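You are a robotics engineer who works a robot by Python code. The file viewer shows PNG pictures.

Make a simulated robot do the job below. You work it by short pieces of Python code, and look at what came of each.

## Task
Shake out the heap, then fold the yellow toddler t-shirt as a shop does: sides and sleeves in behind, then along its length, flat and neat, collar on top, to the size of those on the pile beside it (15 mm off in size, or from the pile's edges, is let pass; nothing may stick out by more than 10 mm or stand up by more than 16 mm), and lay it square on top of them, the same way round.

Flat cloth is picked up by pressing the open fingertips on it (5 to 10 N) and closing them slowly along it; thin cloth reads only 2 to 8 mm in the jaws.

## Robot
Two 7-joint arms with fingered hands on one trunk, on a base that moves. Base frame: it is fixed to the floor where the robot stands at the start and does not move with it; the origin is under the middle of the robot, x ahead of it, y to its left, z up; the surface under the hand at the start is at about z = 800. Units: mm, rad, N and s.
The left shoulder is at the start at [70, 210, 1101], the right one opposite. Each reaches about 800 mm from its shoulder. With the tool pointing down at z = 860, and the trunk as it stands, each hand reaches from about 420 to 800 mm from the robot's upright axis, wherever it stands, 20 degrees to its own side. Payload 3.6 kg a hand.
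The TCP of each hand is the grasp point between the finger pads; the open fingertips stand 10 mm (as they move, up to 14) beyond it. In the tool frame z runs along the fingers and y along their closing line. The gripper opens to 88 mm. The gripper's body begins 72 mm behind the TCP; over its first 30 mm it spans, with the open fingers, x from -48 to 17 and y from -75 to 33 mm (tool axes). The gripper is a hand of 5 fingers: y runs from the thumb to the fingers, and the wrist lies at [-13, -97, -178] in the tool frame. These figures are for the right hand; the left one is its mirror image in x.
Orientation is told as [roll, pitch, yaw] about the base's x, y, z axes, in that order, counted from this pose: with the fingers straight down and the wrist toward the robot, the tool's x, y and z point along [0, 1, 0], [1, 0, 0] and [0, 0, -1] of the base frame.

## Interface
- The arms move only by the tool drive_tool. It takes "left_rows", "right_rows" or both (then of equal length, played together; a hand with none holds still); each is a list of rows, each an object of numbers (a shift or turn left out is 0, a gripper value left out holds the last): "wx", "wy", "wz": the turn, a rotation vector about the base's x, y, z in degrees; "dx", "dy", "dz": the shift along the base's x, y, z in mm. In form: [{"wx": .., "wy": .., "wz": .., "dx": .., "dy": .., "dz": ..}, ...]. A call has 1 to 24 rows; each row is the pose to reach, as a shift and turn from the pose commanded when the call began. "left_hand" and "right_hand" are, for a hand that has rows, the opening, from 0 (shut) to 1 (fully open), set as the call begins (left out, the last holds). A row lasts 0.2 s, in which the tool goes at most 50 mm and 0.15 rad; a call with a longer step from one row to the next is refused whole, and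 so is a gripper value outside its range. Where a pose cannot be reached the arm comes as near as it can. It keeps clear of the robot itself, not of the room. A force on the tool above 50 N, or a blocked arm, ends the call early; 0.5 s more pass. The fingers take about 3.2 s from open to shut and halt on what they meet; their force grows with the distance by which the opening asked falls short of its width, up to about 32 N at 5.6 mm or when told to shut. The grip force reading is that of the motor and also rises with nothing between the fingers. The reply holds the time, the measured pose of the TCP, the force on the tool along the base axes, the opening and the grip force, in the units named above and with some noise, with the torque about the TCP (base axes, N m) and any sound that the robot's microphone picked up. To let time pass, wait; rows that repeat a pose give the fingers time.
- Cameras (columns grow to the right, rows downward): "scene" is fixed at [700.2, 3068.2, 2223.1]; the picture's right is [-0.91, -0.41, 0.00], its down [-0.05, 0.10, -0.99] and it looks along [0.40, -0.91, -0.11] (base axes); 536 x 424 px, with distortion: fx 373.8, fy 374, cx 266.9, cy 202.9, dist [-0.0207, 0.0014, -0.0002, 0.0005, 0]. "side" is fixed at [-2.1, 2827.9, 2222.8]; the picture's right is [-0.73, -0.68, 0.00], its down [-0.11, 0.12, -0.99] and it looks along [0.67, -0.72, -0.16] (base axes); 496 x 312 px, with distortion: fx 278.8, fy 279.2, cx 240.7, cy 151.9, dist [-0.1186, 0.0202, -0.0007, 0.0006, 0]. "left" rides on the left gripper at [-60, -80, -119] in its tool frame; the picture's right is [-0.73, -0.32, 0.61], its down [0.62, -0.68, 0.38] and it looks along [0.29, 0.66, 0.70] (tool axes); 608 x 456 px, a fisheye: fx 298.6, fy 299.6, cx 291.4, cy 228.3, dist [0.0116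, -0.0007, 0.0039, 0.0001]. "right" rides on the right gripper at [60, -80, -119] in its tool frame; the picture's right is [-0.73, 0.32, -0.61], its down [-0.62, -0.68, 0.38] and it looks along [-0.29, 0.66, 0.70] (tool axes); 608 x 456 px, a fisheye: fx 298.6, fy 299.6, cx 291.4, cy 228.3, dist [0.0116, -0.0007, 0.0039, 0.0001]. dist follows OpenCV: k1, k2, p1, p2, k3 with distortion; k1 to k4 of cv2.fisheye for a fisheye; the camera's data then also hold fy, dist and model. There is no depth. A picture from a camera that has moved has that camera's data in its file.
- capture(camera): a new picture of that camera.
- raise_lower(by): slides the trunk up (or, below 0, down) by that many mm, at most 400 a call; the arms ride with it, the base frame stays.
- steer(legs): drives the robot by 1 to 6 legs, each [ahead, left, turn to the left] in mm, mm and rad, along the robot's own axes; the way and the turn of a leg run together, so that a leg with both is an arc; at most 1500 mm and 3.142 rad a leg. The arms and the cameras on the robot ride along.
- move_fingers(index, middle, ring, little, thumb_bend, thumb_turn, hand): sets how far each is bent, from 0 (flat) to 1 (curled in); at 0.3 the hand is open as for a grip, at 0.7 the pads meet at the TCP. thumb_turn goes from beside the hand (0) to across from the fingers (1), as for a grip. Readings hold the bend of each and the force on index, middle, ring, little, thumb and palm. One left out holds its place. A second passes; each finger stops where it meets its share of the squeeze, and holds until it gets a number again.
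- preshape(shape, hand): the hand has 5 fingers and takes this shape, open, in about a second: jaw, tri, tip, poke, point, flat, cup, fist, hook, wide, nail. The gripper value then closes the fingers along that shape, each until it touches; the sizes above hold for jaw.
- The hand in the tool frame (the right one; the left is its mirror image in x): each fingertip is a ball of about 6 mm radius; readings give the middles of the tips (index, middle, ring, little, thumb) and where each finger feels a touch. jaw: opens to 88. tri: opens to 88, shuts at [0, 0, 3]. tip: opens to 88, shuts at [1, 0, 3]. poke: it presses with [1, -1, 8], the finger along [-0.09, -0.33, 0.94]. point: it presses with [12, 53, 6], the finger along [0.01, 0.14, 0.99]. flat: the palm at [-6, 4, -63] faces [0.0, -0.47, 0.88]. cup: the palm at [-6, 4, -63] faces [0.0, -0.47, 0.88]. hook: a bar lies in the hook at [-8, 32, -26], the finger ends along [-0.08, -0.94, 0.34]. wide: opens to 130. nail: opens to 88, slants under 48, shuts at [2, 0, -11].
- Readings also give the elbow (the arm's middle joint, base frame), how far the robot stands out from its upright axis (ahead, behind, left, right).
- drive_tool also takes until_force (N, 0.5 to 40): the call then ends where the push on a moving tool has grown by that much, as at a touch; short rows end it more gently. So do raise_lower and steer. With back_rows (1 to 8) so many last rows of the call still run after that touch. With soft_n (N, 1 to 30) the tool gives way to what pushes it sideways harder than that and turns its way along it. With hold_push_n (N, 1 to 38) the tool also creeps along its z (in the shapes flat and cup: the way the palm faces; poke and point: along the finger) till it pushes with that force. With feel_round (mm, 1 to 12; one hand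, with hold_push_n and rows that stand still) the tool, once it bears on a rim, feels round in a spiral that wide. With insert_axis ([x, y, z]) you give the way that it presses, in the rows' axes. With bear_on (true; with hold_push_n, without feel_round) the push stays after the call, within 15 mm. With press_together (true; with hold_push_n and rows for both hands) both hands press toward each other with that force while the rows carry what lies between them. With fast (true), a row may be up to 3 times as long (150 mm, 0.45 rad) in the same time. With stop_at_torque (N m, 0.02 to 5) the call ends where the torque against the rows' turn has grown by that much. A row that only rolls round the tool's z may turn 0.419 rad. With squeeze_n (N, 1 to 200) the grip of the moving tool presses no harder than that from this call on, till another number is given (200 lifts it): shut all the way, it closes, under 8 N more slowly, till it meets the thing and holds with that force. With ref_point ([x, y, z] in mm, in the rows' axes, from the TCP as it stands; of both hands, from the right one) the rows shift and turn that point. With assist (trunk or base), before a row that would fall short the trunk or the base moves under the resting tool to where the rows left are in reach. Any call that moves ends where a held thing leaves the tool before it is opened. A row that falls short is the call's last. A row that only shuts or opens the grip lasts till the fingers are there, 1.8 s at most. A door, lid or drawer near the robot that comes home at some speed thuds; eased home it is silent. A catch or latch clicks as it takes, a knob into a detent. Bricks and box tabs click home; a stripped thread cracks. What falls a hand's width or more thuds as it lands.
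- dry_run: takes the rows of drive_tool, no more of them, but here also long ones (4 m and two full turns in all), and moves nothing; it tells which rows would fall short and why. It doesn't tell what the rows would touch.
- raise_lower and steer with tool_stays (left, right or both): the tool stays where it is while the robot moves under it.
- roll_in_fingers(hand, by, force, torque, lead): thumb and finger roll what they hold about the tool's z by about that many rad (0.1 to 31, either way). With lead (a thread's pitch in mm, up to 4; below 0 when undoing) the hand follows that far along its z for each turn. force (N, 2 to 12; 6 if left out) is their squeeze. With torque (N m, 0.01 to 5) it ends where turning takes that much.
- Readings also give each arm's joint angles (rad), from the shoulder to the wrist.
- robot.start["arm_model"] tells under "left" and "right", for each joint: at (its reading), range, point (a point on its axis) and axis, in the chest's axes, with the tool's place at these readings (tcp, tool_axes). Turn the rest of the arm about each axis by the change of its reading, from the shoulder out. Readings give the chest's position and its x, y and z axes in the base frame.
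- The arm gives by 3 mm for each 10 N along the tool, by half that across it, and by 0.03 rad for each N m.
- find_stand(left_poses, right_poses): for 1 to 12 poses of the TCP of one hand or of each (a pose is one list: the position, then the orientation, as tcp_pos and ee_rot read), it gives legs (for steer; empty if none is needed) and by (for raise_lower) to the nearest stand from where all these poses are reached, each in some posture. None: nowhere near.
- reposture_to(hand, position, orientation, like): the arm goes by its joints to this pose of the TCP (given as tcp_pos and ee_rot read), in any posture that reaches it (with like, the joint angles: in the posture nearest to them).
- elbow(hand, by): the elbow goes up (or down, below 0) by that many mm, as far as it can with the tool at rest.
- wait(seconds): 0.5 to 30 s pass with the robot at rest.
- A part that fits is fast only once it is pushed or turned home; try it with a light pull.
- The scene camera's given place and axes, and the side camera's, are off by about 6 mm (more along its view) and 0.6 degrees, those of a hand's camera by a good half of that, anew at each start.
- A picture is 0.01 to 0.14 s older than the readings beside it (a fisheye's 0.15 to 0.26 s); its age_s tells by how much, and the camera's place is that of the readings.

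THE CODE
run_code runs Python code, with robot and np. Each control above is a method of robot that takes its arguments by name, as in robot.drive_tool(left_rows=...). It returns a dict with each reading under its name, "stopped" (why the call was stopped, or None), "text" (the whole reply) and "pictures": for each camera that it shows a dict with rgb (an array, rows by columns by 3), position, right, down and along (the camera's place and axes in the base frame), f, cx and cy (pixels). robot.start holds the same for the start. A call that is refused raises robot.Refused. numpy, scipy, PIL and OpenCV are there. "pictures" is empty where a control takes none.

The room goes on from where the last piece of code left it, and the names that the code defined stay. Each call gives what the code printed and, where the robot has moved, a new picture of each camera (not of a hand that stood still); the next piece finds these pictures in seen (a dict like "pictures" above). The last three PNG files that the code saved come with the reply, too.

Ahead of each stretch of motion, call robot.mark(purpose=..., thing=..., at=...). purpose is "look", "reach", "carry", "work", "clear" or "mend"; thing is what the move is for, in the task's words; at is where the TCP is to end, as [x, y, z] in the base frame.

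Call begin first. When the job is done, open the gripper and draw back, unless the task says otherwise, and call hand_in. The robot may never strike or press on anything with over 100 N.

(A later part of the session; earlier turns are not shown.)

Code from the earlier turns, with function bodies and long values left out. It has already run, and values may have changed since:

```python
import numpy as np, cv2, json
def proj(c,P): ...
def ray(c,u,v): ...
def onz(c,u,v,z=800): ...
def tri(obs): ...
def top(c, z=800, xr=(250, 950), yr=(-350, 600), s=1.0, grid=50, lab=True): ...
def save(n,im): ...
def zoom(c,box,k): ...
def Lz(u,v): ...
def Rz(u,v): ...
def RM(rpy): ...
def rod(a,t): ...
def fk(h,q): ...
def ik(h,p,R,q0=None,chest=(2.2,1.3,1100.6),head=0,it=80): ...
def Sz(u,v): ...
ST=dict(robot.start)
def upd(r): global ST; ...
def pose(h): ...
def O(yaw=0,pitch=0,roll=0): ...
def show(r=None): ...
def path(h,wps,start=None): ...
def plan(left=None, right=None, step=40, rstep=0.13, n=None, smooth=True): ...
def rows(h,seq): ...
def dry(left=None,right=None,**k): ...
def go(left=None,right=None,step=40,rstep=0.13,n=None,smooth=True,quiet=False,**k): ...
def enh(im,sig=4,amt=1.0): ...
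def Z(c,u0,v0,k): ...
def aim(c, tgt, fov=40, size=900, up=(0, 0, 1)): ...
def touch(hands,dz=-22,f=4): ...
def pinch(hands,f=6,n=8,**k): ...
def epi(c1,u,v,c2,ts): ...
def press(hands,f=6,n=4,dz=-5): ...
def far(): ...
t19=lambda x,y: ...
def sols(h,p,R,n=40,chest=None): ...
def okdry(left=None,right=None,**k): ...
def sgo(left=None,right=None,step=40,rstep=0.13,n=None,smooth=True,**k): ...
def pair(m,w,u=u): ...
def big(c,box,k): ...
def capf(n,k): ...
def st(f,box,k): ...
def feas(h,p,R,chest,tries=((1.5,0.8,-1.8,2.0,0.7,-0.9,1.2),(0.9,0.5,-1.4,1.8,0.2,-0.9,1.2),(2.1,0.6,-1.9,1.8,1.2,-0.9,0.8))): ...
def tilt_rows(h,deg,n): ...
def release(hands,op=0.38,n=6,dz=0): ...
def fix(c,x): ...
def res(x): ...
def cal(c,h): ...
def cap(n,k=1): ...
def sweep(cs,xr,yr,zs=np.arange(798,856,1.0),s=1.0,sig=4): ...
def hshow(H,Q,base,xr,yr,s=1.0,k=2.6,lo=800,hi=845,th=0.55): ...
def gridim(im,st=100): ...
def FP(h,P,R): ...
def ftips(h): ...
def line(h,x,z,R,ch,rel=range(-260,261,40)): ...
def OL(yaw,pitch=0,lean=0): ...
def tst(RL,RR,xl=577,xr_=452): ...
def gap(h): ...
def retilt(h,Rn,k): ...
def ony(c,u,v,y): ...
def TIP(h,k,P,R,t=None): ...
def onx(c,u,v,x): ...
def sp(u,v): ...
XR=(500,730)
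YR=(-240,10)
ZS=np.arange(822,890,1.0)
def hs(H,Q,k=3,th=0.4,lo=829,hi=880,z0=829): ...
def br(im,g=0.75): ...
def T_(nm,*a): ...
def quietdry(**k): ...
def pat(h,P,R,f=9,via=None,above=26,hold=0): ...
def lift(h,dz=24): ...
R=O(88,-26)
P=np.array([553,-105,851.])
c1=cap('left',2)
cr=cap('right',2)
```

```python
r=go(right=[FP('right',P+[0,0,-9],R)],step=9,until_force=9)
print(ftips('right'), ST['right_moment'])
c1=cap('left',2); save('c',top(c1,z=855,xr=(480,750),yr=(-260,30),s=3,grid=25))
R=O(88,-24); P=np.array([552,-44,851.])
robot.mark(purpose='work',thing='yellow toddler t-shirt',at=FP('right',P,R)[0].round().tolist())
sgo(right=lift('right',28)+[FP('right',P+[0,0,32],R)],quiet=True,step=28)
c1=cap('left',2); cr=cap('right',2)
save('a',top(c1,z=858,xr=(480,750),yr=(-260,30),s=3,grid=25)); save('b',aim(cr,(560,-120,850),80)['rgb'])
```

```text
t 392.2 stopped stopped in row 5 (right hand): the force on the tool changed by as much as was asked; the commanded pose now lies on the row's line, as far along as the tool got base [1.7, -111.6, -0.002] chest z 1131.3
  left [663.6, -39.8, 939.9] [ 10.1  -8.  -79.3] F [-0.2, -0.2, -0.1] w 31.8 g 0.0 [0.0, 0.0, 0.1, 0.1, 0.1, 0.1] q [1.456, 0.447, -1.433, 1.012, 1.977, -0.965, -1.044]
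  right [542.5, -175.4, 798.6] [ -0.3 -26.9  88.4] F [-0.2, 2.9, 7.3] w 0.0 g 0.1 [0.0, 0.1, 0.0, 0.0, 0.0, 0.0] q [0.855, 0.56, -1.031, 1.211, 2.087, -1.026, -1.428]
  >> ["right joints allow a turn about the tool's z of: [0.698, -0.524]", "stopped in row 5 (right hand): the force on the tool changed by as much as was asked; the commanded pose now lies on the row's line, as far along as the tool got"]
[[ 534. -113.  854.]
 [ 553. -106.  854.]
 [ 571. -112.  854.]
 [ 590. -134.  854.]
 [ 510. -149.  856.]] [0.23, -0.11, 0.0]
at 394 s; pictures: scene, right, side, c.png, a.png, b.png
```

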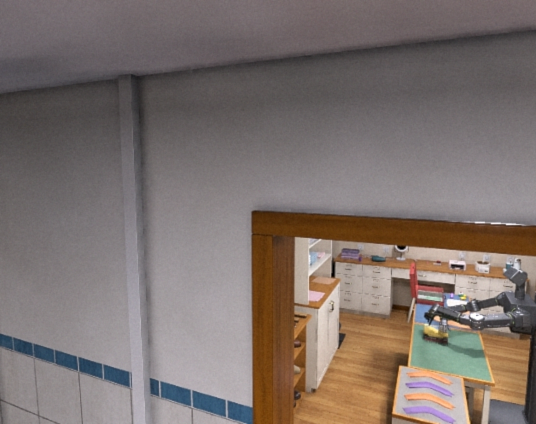

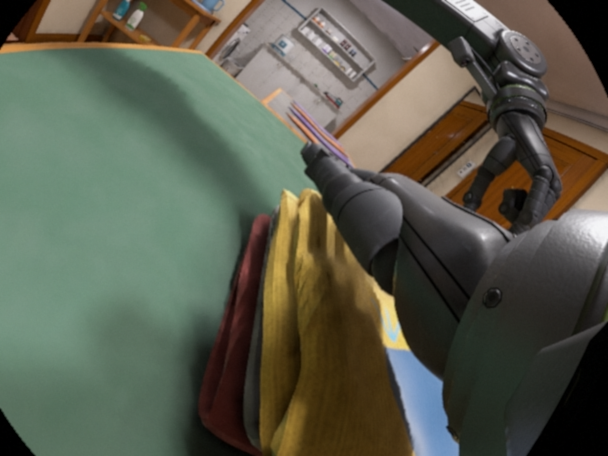

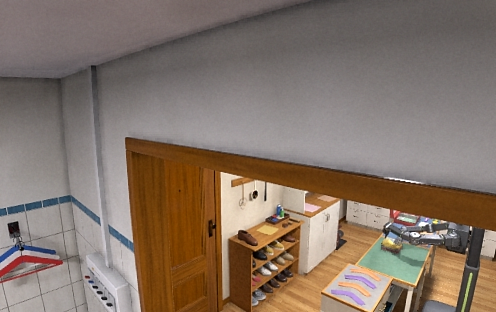

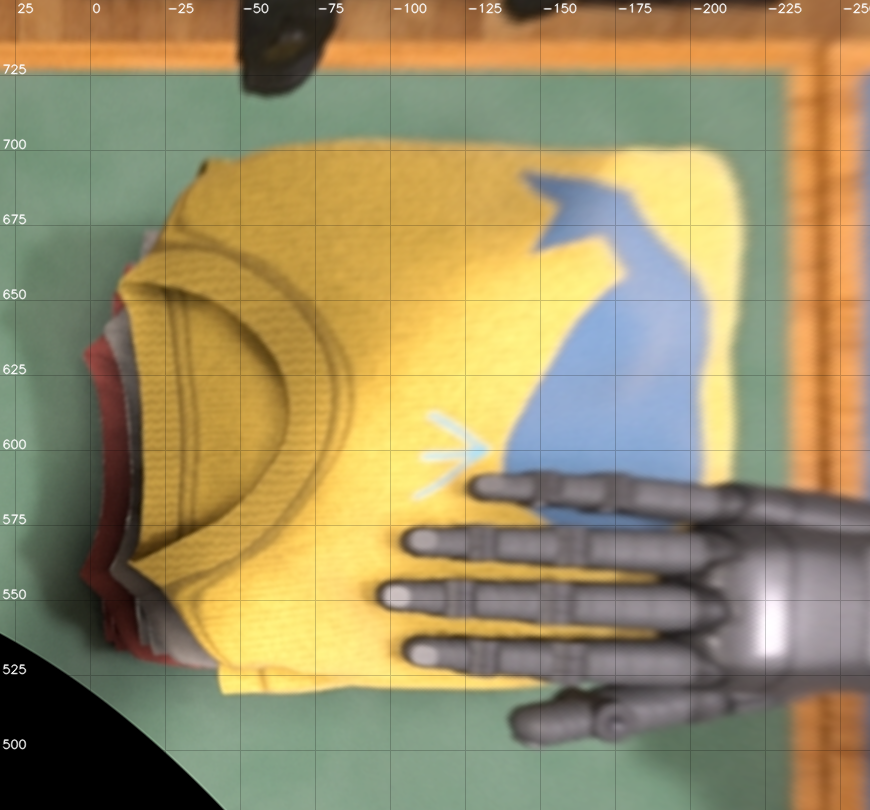

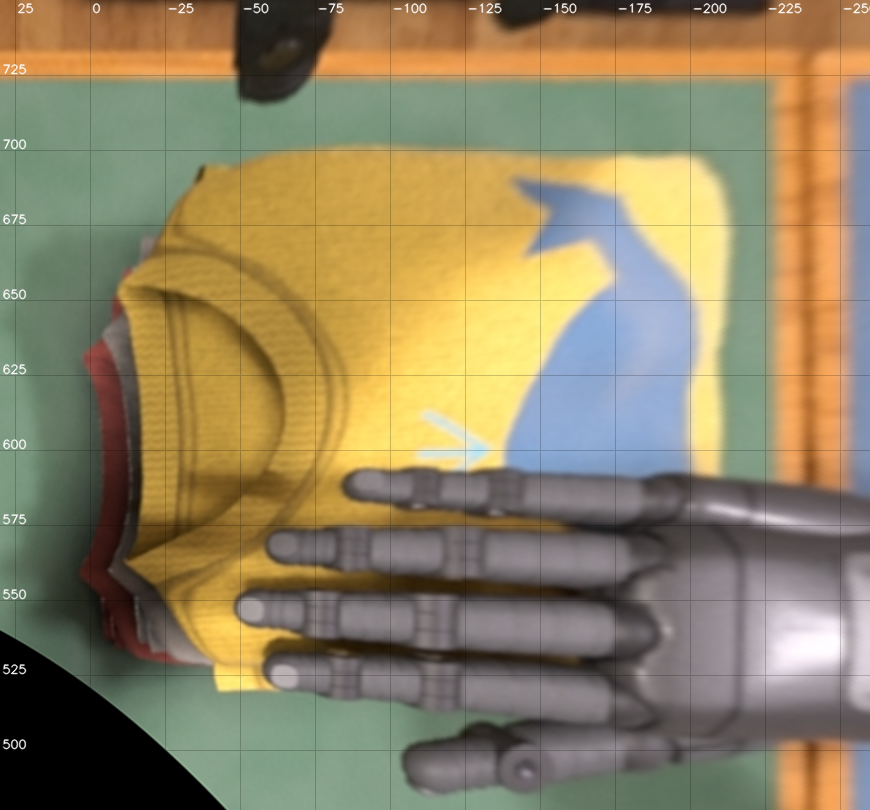

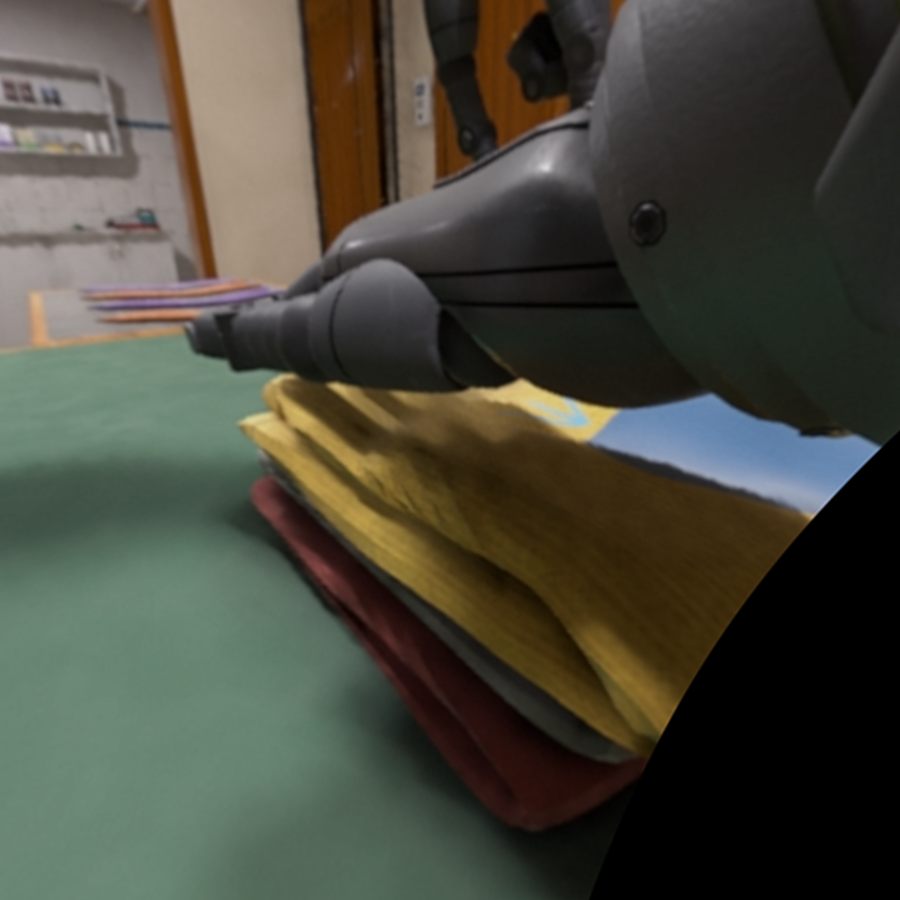

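```python
r=go(right=[FP('right',P+[0,0,-9],R)],step=9,until_force=9)
print(ftips('right'), ST['right_moment'])
c1=cap('left',2); save('c',top(c1,z=855,xr=(480,750),yr=(-260,30),s=3,grid=25))
for yaw in (80,76,72,68):
    print(yaw,[quietdry(right=[FP('right',(x,y,845),O(yaw,-24))]) for x,y in [(675,-120),(675,-80),(675,-45),(665,-45)]])
```

```text
t 396.1 stopped None base [1.7, -111.6, -0.004] chest z 1132.0
  left [663.6, -40.0, 939.9] [ 10.1  -8.  -79.3] F [-0.1, -0.3, -0.3] w 31.8 g 0.1 [0.0, 0.0, 0.0, 0.0, 0.0, 0.0] q [1.454, 0.447, -1.433, 1.012, 1.977, -0.963, -1.044]
  right [541.3, -117.6, 797.4] [ -0.3 -24.6  87.9] F [-1.6, 0.9, 7.1] w 0.0 g 0.1 [0.0, 0.1, 0.0, 0.0, 0.0, 0.1] q [0.89, 0.461, -1.096, 1.23, 1.976, -0.927, -1.293]
  >> ["right joints allow a turn about the tool's z of: [0.524, -0.698]"]
[[534. -52. 853.]
 [554. -43. 850.]
 [570. -52. 851.]
 [588. -74. 852.]
 [507. -91. 853.]] [0.15, -0.14, -0.05]
80 [False, False, False, True]
76 [True, True, True, True]
72 [True, True, True, True]
68 [True, True, True, True]
at 396 s; pictures: scene, right, side, c.png
```

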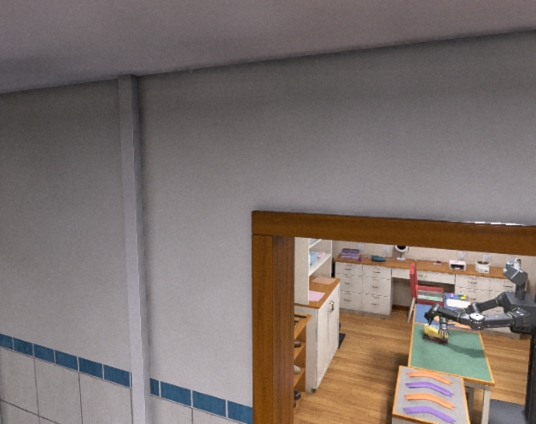

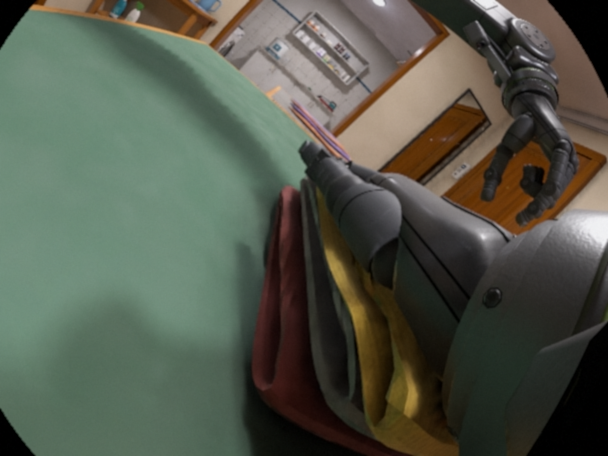

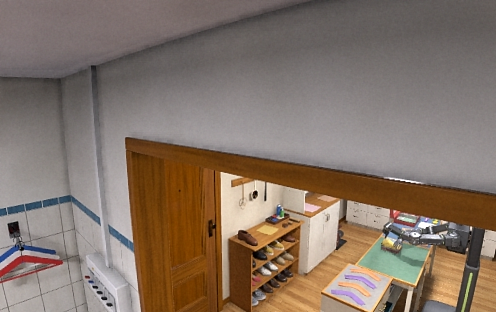

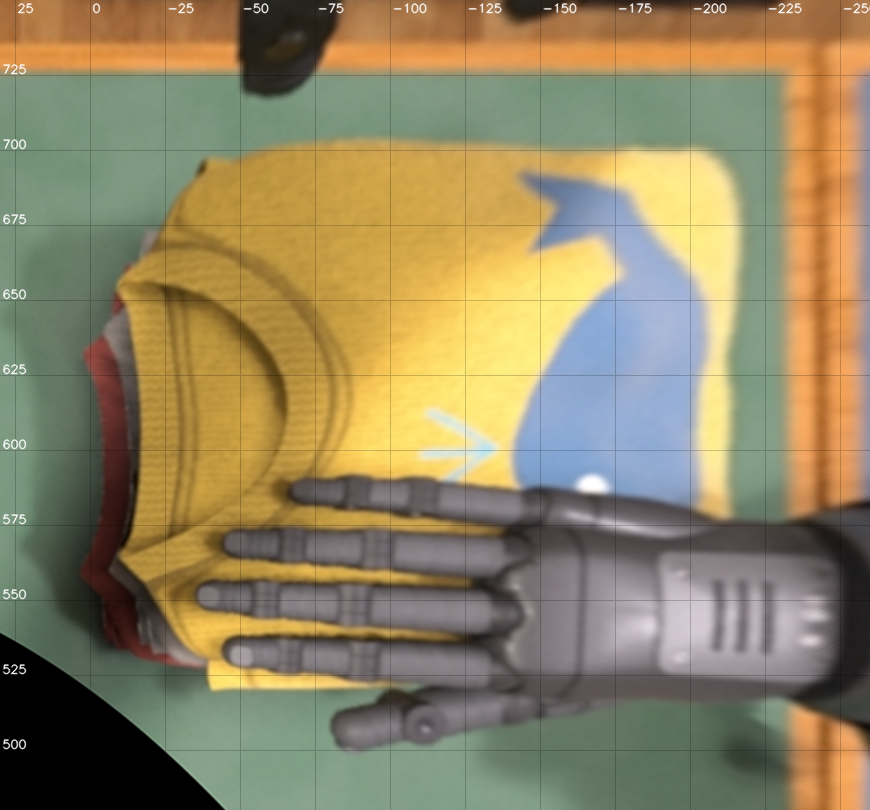

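```python
R=O(74,-24); P=np.array([674,-88,851.])
robot.mark(purpose='work',thing='yellow toddler t-shirt',at=FP('right',P,R)[0].round().tolist())
sgo(right=lift('right',34)+[FP('right',P+[7,0,36],R)],quiet=True,step=30)
c1=cap('left',2); cr=cap('right',2)
save('a',top(c1,z=858,xr=(480,750),yr=(-260,30),s=3,grid=25)); save('b',aim(cr,(600,-100,850),90)['rgb'])
print(ftips('right'),ftips('left'))
```

```text
[[ 662.  -90.  886.]
 [ 682.  -87.  887.]
 [ 697. -100.  883.]
 [ 711. -123.  890.]
 [ 628. -120.  892.]] [[668. -62. 939.]
 [662. -31. 980.]
 [675. -25. 988.]
 [682. -21. 995.]
 [660. -18. 935.]]
at 398 s; pictures: scene, right, side, a.png, b.png
```

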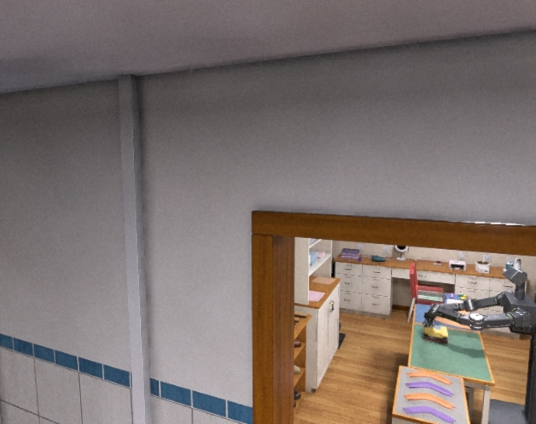

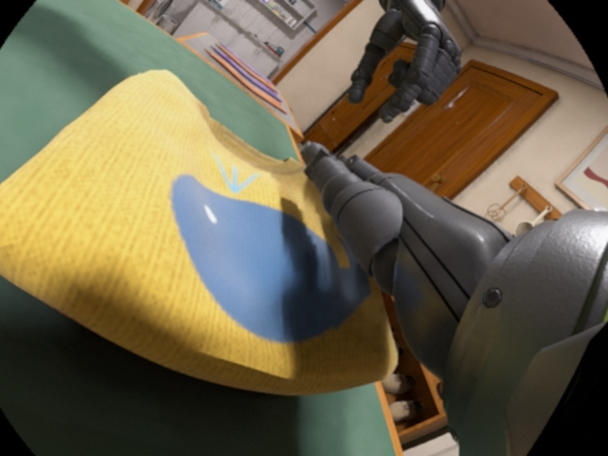

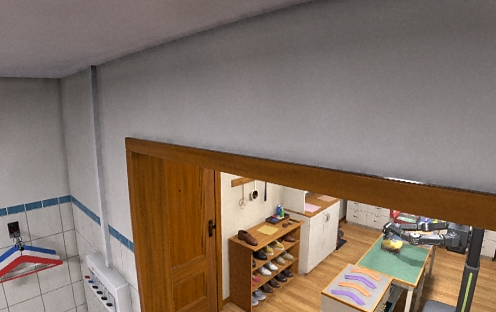

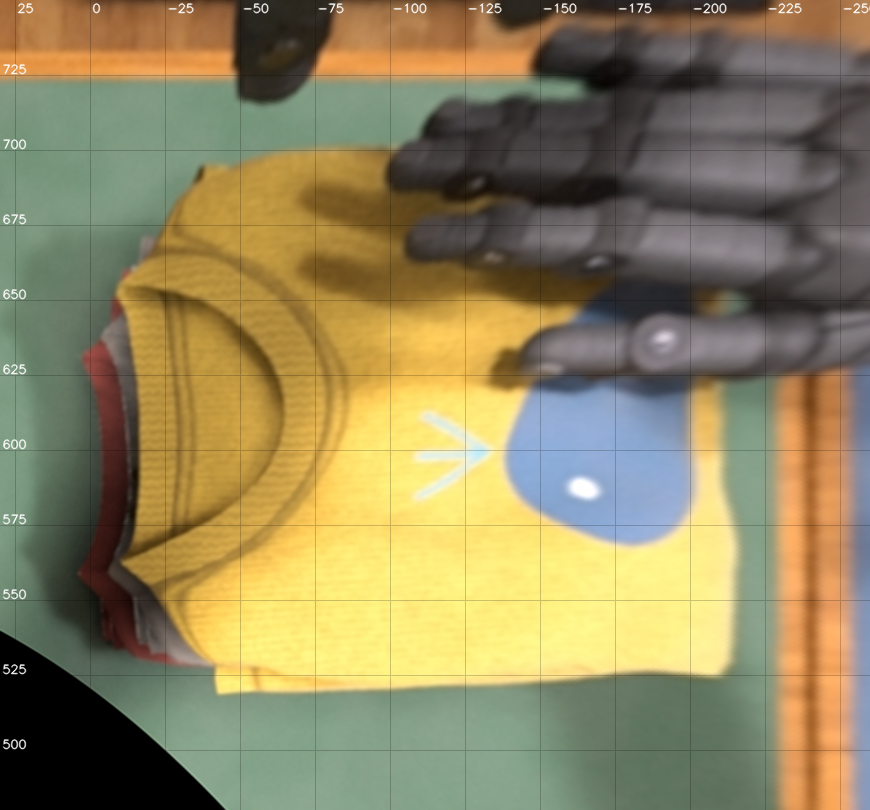

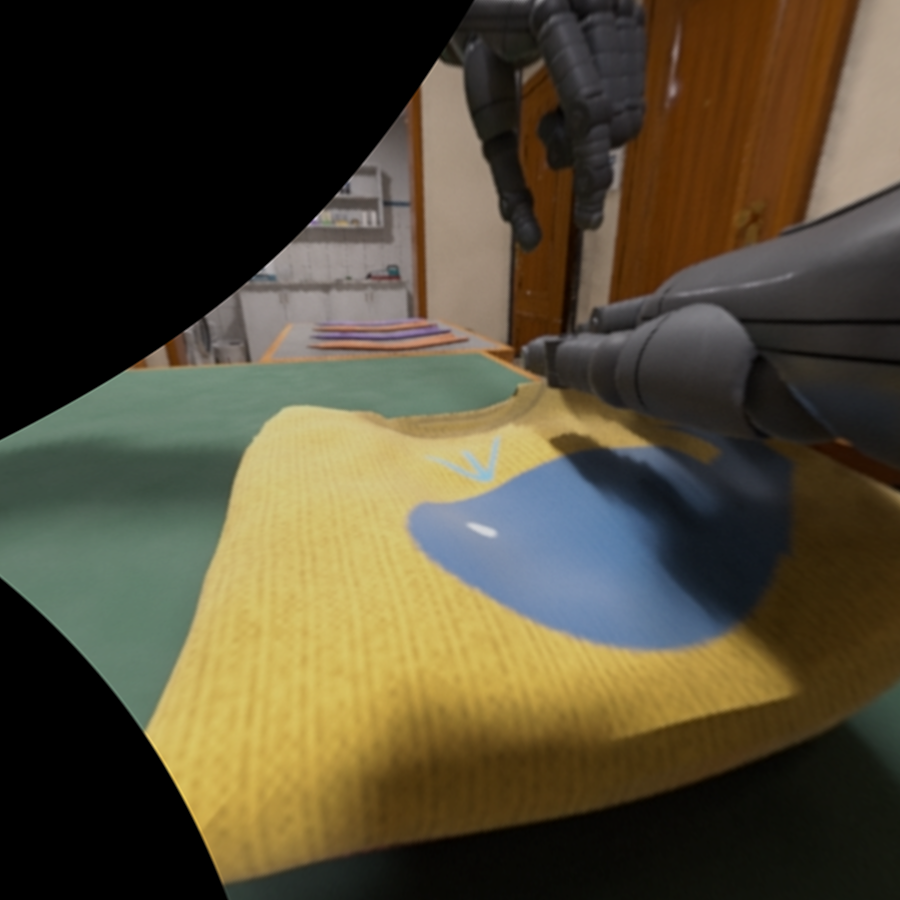

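```python
r=go(right=[FP('right',P+[7,0,22],R),FP('right',P+[0,0,2],R),FP('right',P+[-1,0,-9],R)],step=9,until_force=9)
print(ftips('right'), ST['right_moment'])
c1=cap('left',2); save('c',top(c1,z=855,xr=(480,750),yr=(-260,30),s=3,grid=25))
R=O(72,-21); P=np.array([672,-42,851.])
robot.mark(purpose='work',thing='yellow toddler t-shirt',at=FP('right',P,R)[0].round().tolist())
sgo(right=lift('right',30)+[FP('right',P+[4,0,32],R)],quiet=True,step=28)
c1=cap('left',2); cr=cap('right',2)
save('a',top(c1,z=858,xr=(480,750),yr=(-260,30),s=3,grid=25)); save('b',aim(cr,(620,-80,850),90)['rgb'])
print(cr['position'])
```

```text
t 400.5 stopped stopped in row 5 (right hand): the force on the tool changed by as much as was asked; the commanded pose now lies on the row's line, as far along as the tool got base [1.7, -111.6, -0.004] chest z 1131.2
  left [663.7, -40.0, 939.8] [ 10.1  -8.  -79.3] F [-0.2, -0.3, -0.7] w 31.8 g 0.1 [0.1, 0.1, 0.0, 0.1, 0.0, 0.0] q [1.456, 0.449, -1.433, 1.014, 1.976, -0.965, -1.042]
  right [645.4, -156.2, 801.9] [ -0.1 -24.9  73.8] F [-0.6, 1.6, 5.6] w 0.0 g 0.1 [0.1, 0.1, 0.1, 0.0, 0.1, 0.0] q [1.004, 0.297, -0.981, 0.75, 1.991, -0.953, -1.396]
  >> ["right joints allow a turn about the tool's z of: [0.524, -0.175]", "stopped in row 5 (right hand): the force on the tool changed by as much as was asked; the commanded pose now lies on the row's line, as far along as the tool got"]
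[[ 653.  -90.  855.]
 [ 675.  -87.  856.]
 [ 691. -101.  859.]
 [ 702. -126.  858.]
 [ 620. -122.  858.]] [0.15, -0.11, -0.06]
[ 546.  -206.6  922.4]
at 402 s; pictures: scene, right, side, c.png, a.png, b.png
```

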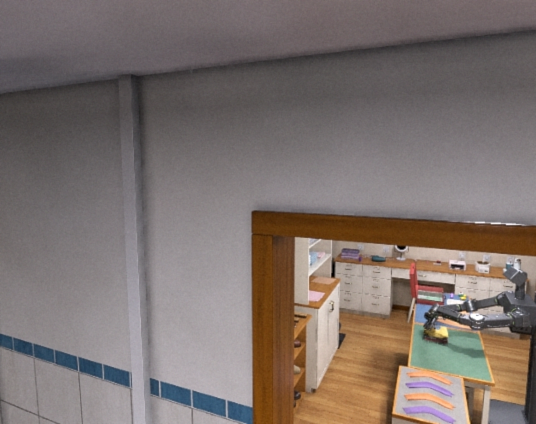

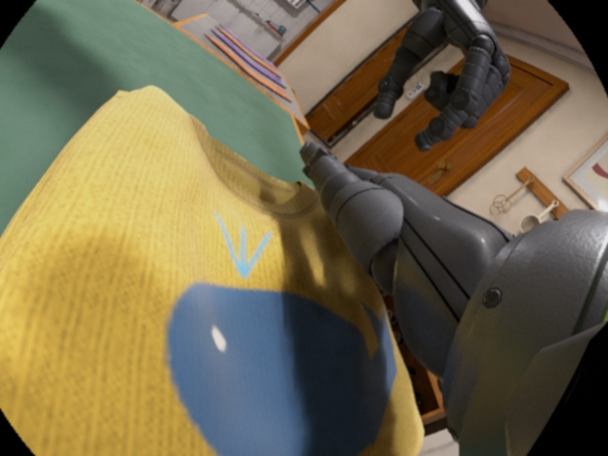

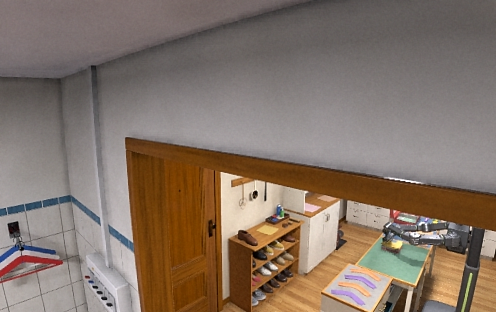

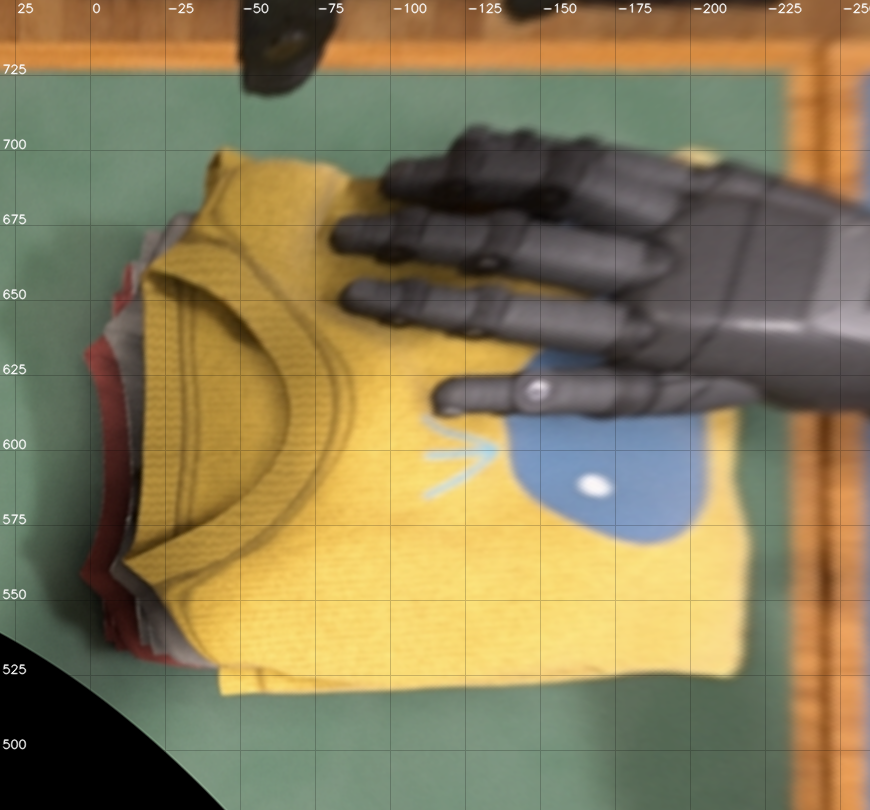

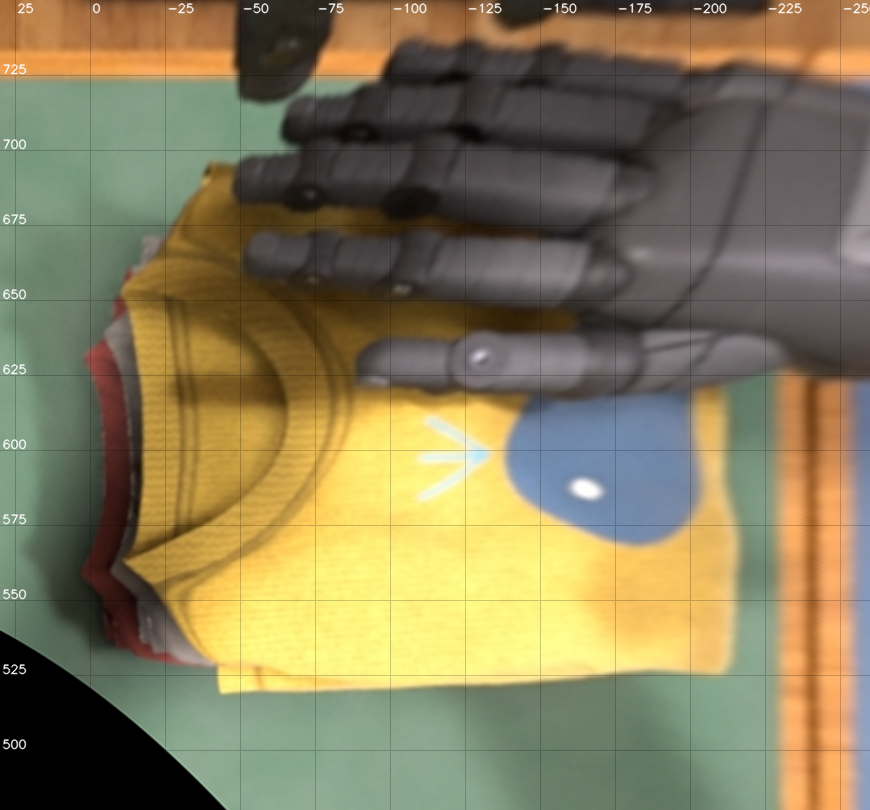

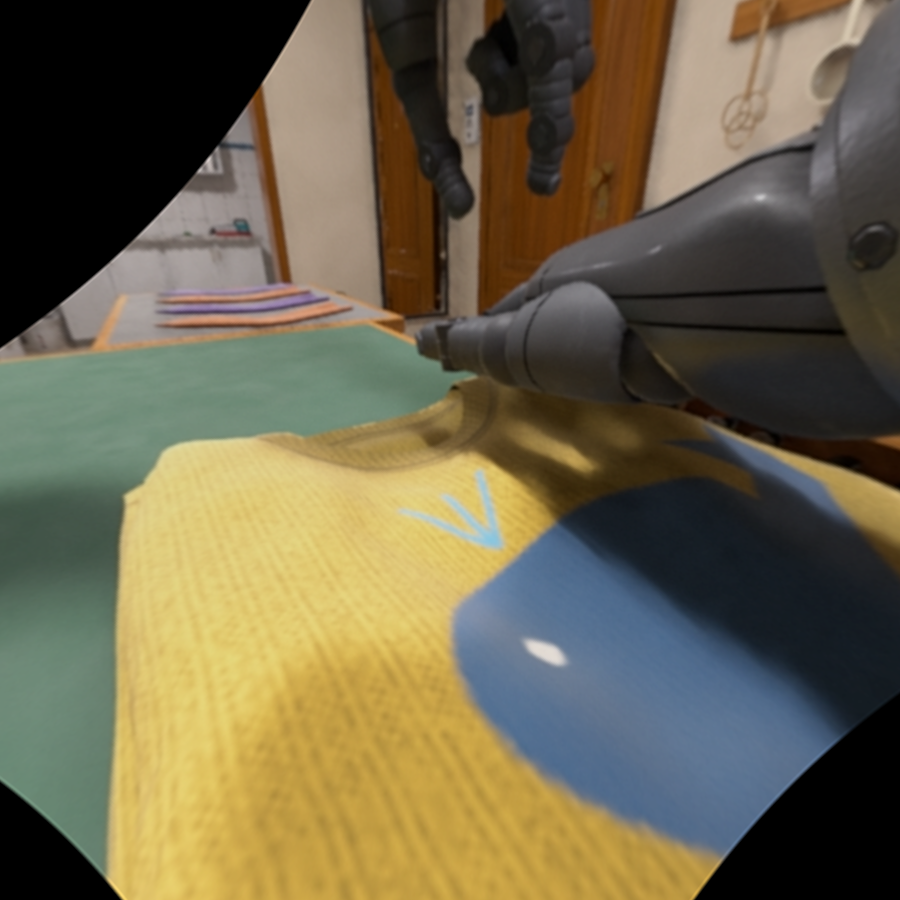

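```python
r=go(right=[FP('right',P+[4,0,20],R),FP('right',P+[0,0,2],R),FP('right',P+[0,0,-9],R)],step=9,until_force=9)
print(ftips('right'), ST['right_moment'])
c1=cap('left',2); save('c',top(c1,z=855,xr=(480,750),yr=(-260,30),s=3,grid=25))
R=O(66,-20); P=np.array([660,-240,900.])
robot.mark(purpose='clear',thing='yellow toddler t-shirt',at=FP('right',P,R)[0].round().tolist())
sgo(right=lift('right',38)+[FP('right',P,R)],quiet=True,step=35)
cL1=cap('left',4); cR1=cap('right',4)
save('a',top(cL1,z=856,xr=(480,750),yr=(-260,30),s=3,grid=25)); save('b',aim(cR1,(610,-130,850),50)['rgb'])
print(cR1['position'])
```

```text
t 404.1 stopped None base [1.7, -111.6, -0.004] chest z 1131.3
  left [663.7, -39.8, 939.9] [ 10.1  -8.  -79.3] F [-0.2, -0.3, -0.7] w 31.8 g 0.0 [0.1, 0.0, 0.1, 0.0, 0.0, 0.1] q [1.456, 0.449, -1.433, 1.016, 1.976, -0.965, -1.042]
  right [640.4, -111.6, 801.8] [ -0.2 -21.6  72.1] F [0.1, 1.7, 6.4] w 0.0 g 0.0 [0.0, 0.1, 0.0, 0.0, 0.1, 0.1] q [1.011, 0.246, -1.035, 0.833, 1.854, -0.852, -1.206]
  >> ["right joints allow a turn about the tool's z of: [0.349, -0.175]"]
[[652. -44. 851.]
 [673. -40. 852.]
 [689. -54. 853.]
 [699. -80. 855.]
 [616. -73. 856.]] [0.16, -0.17, -0.04]
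[ 514.9 -390.7  942.3]
at 407 s; pictures: scene, right, side, c.png, a.png, b.png
```

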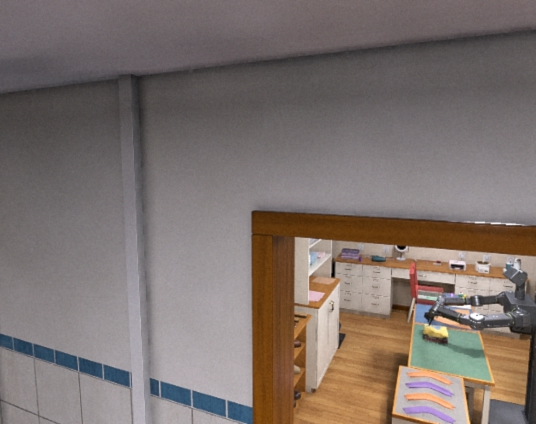

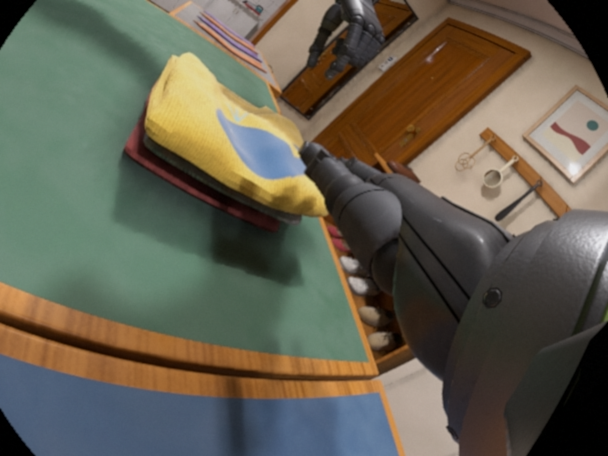

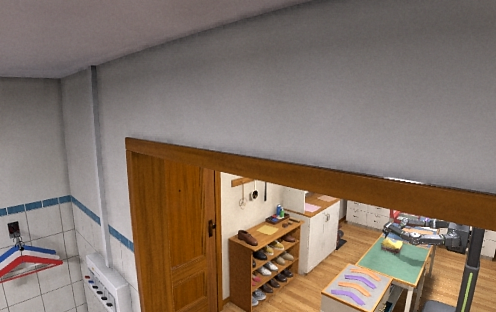

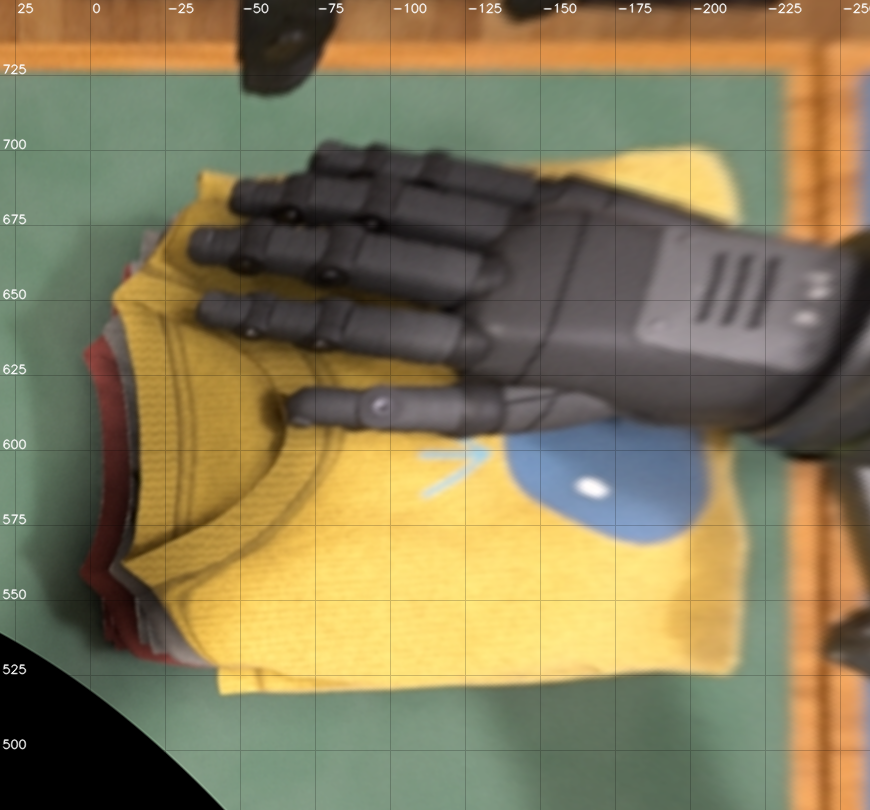

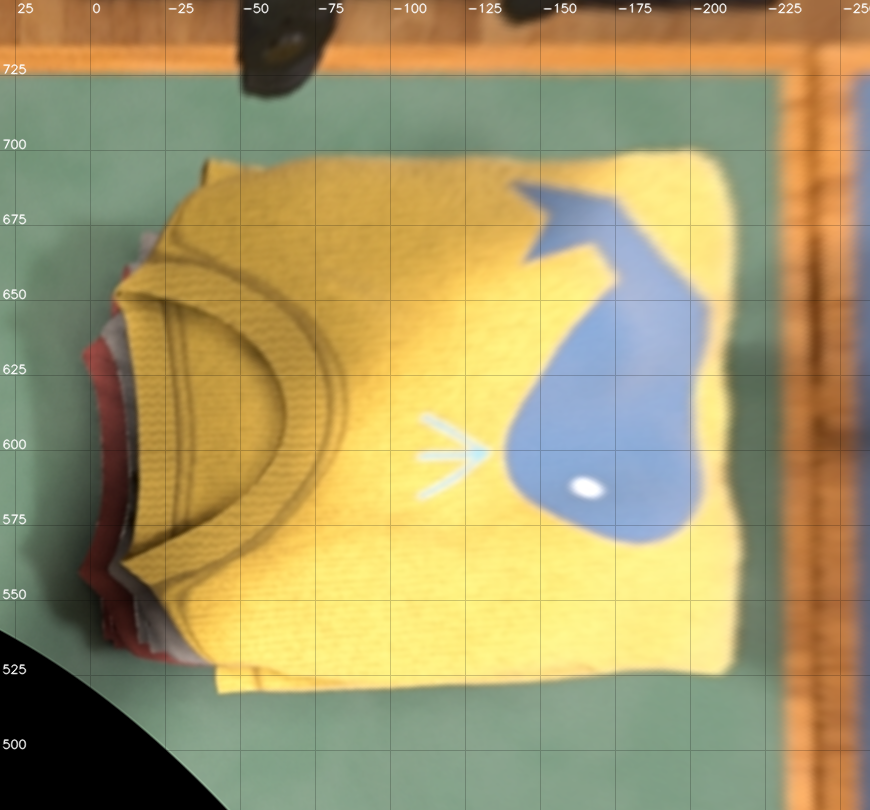

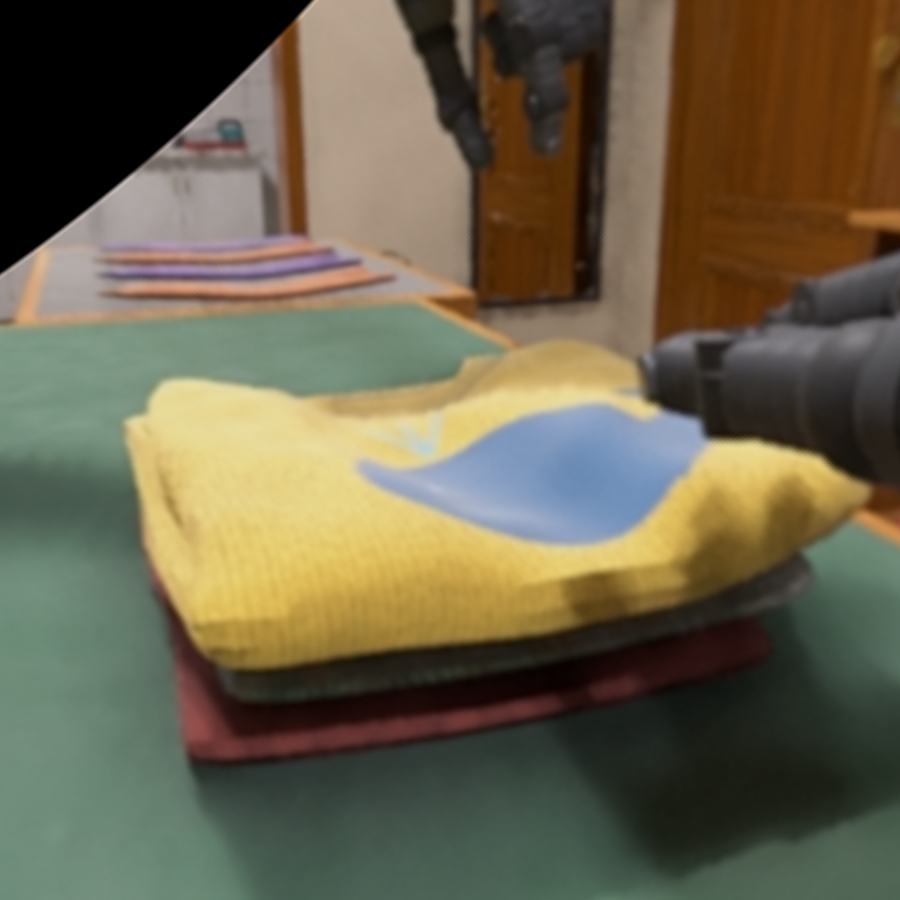

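```python
p,Rl=pose('left')
tgt=p+np.array([15,-75,5])
robot.mark(purpose='look',thing='yellow toddler t-shirt',at=tgt.round().tolist())
sgo(left=[(tgt,Rl)],quiet=True)
cL2=cap('left',4)
print(cL1['position'],cL2['position'])
H,Q=sweep([cL1,cL2],XR,YR,zs=ZS)
save('a',top(cL2,z=856,xr=(480,750),yr=(-260,30),s=3,grid=25))
save('b',hs(H,Q,k=4,lo=841,hi=880,z0=841))
```

```text
[ 569.1   40.  1033.1] [ 583.8  -35.1 1038.6]
at 408 s; pictures: scene, left, side, a.png, b.png
```

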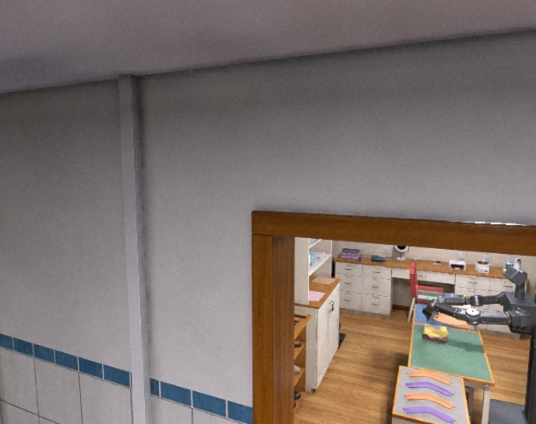

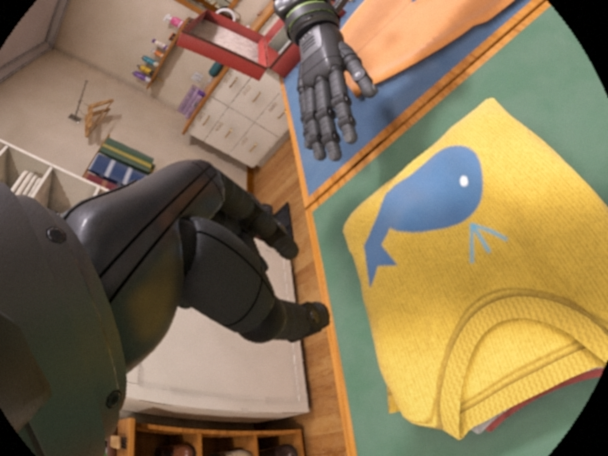

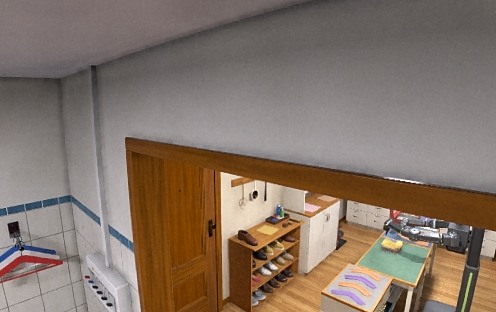

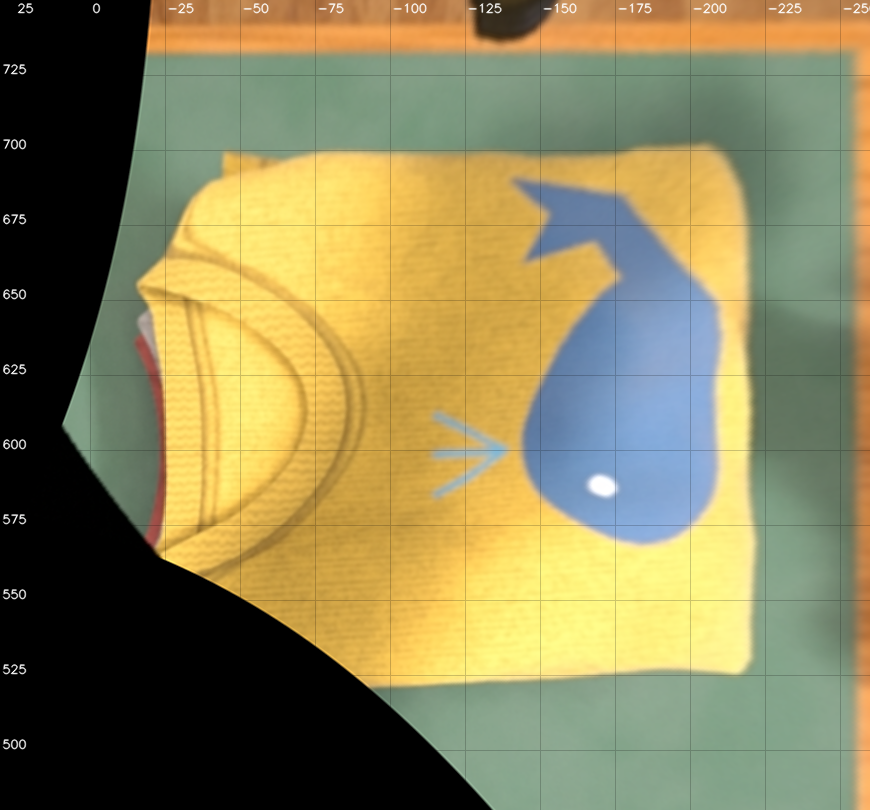

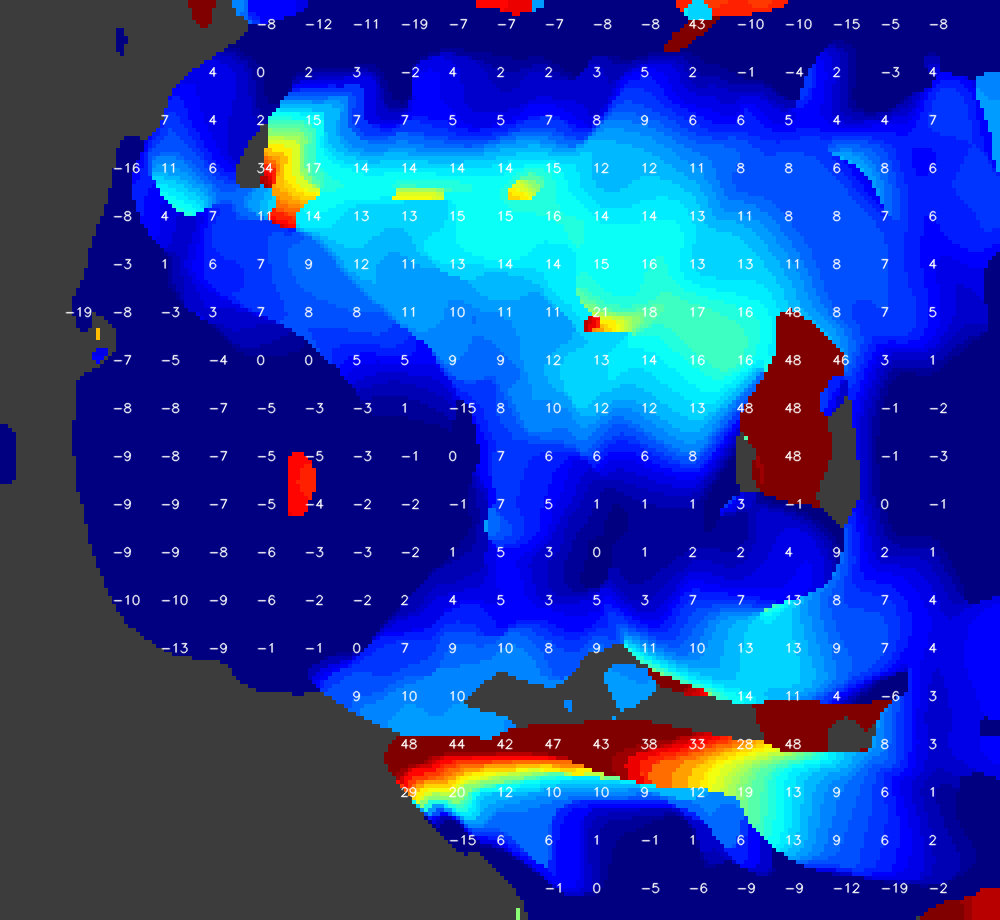

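```python
cL2b=cap('left',4)
print(cL2b['position'],cL2b['along'],cL2['along'],cL1['along'])
a=top(cL1,z=800,xr=(480,820),yr=(-460,-220),s=2,grid=25); b=top(cL2b,z=800,xr=(480,820),yr=(-460,-220),s=2,grid=25)
save('a',np.hstack([a,b]))
cR2=cap('right',4)
H,Q=sweep([cL1,cL2b],XR,YR,zs=np.arange(815,876,1.0),sig=3)
save('b',hs(H,Q,k=4,lo=830,hi=870,z0=800,th=0.5))
save('c',big(cap('scene',12),(405,305,480,372),12))
```

```text
[ 583.8  -35.1 1038.6] [ 0.5 -0.6 -0.5] [ 0.5 -0.6 -0.5] [ 0.5 -0.6 -0.5]
at 408 s; pictures: a.png, b.png, c.png
```

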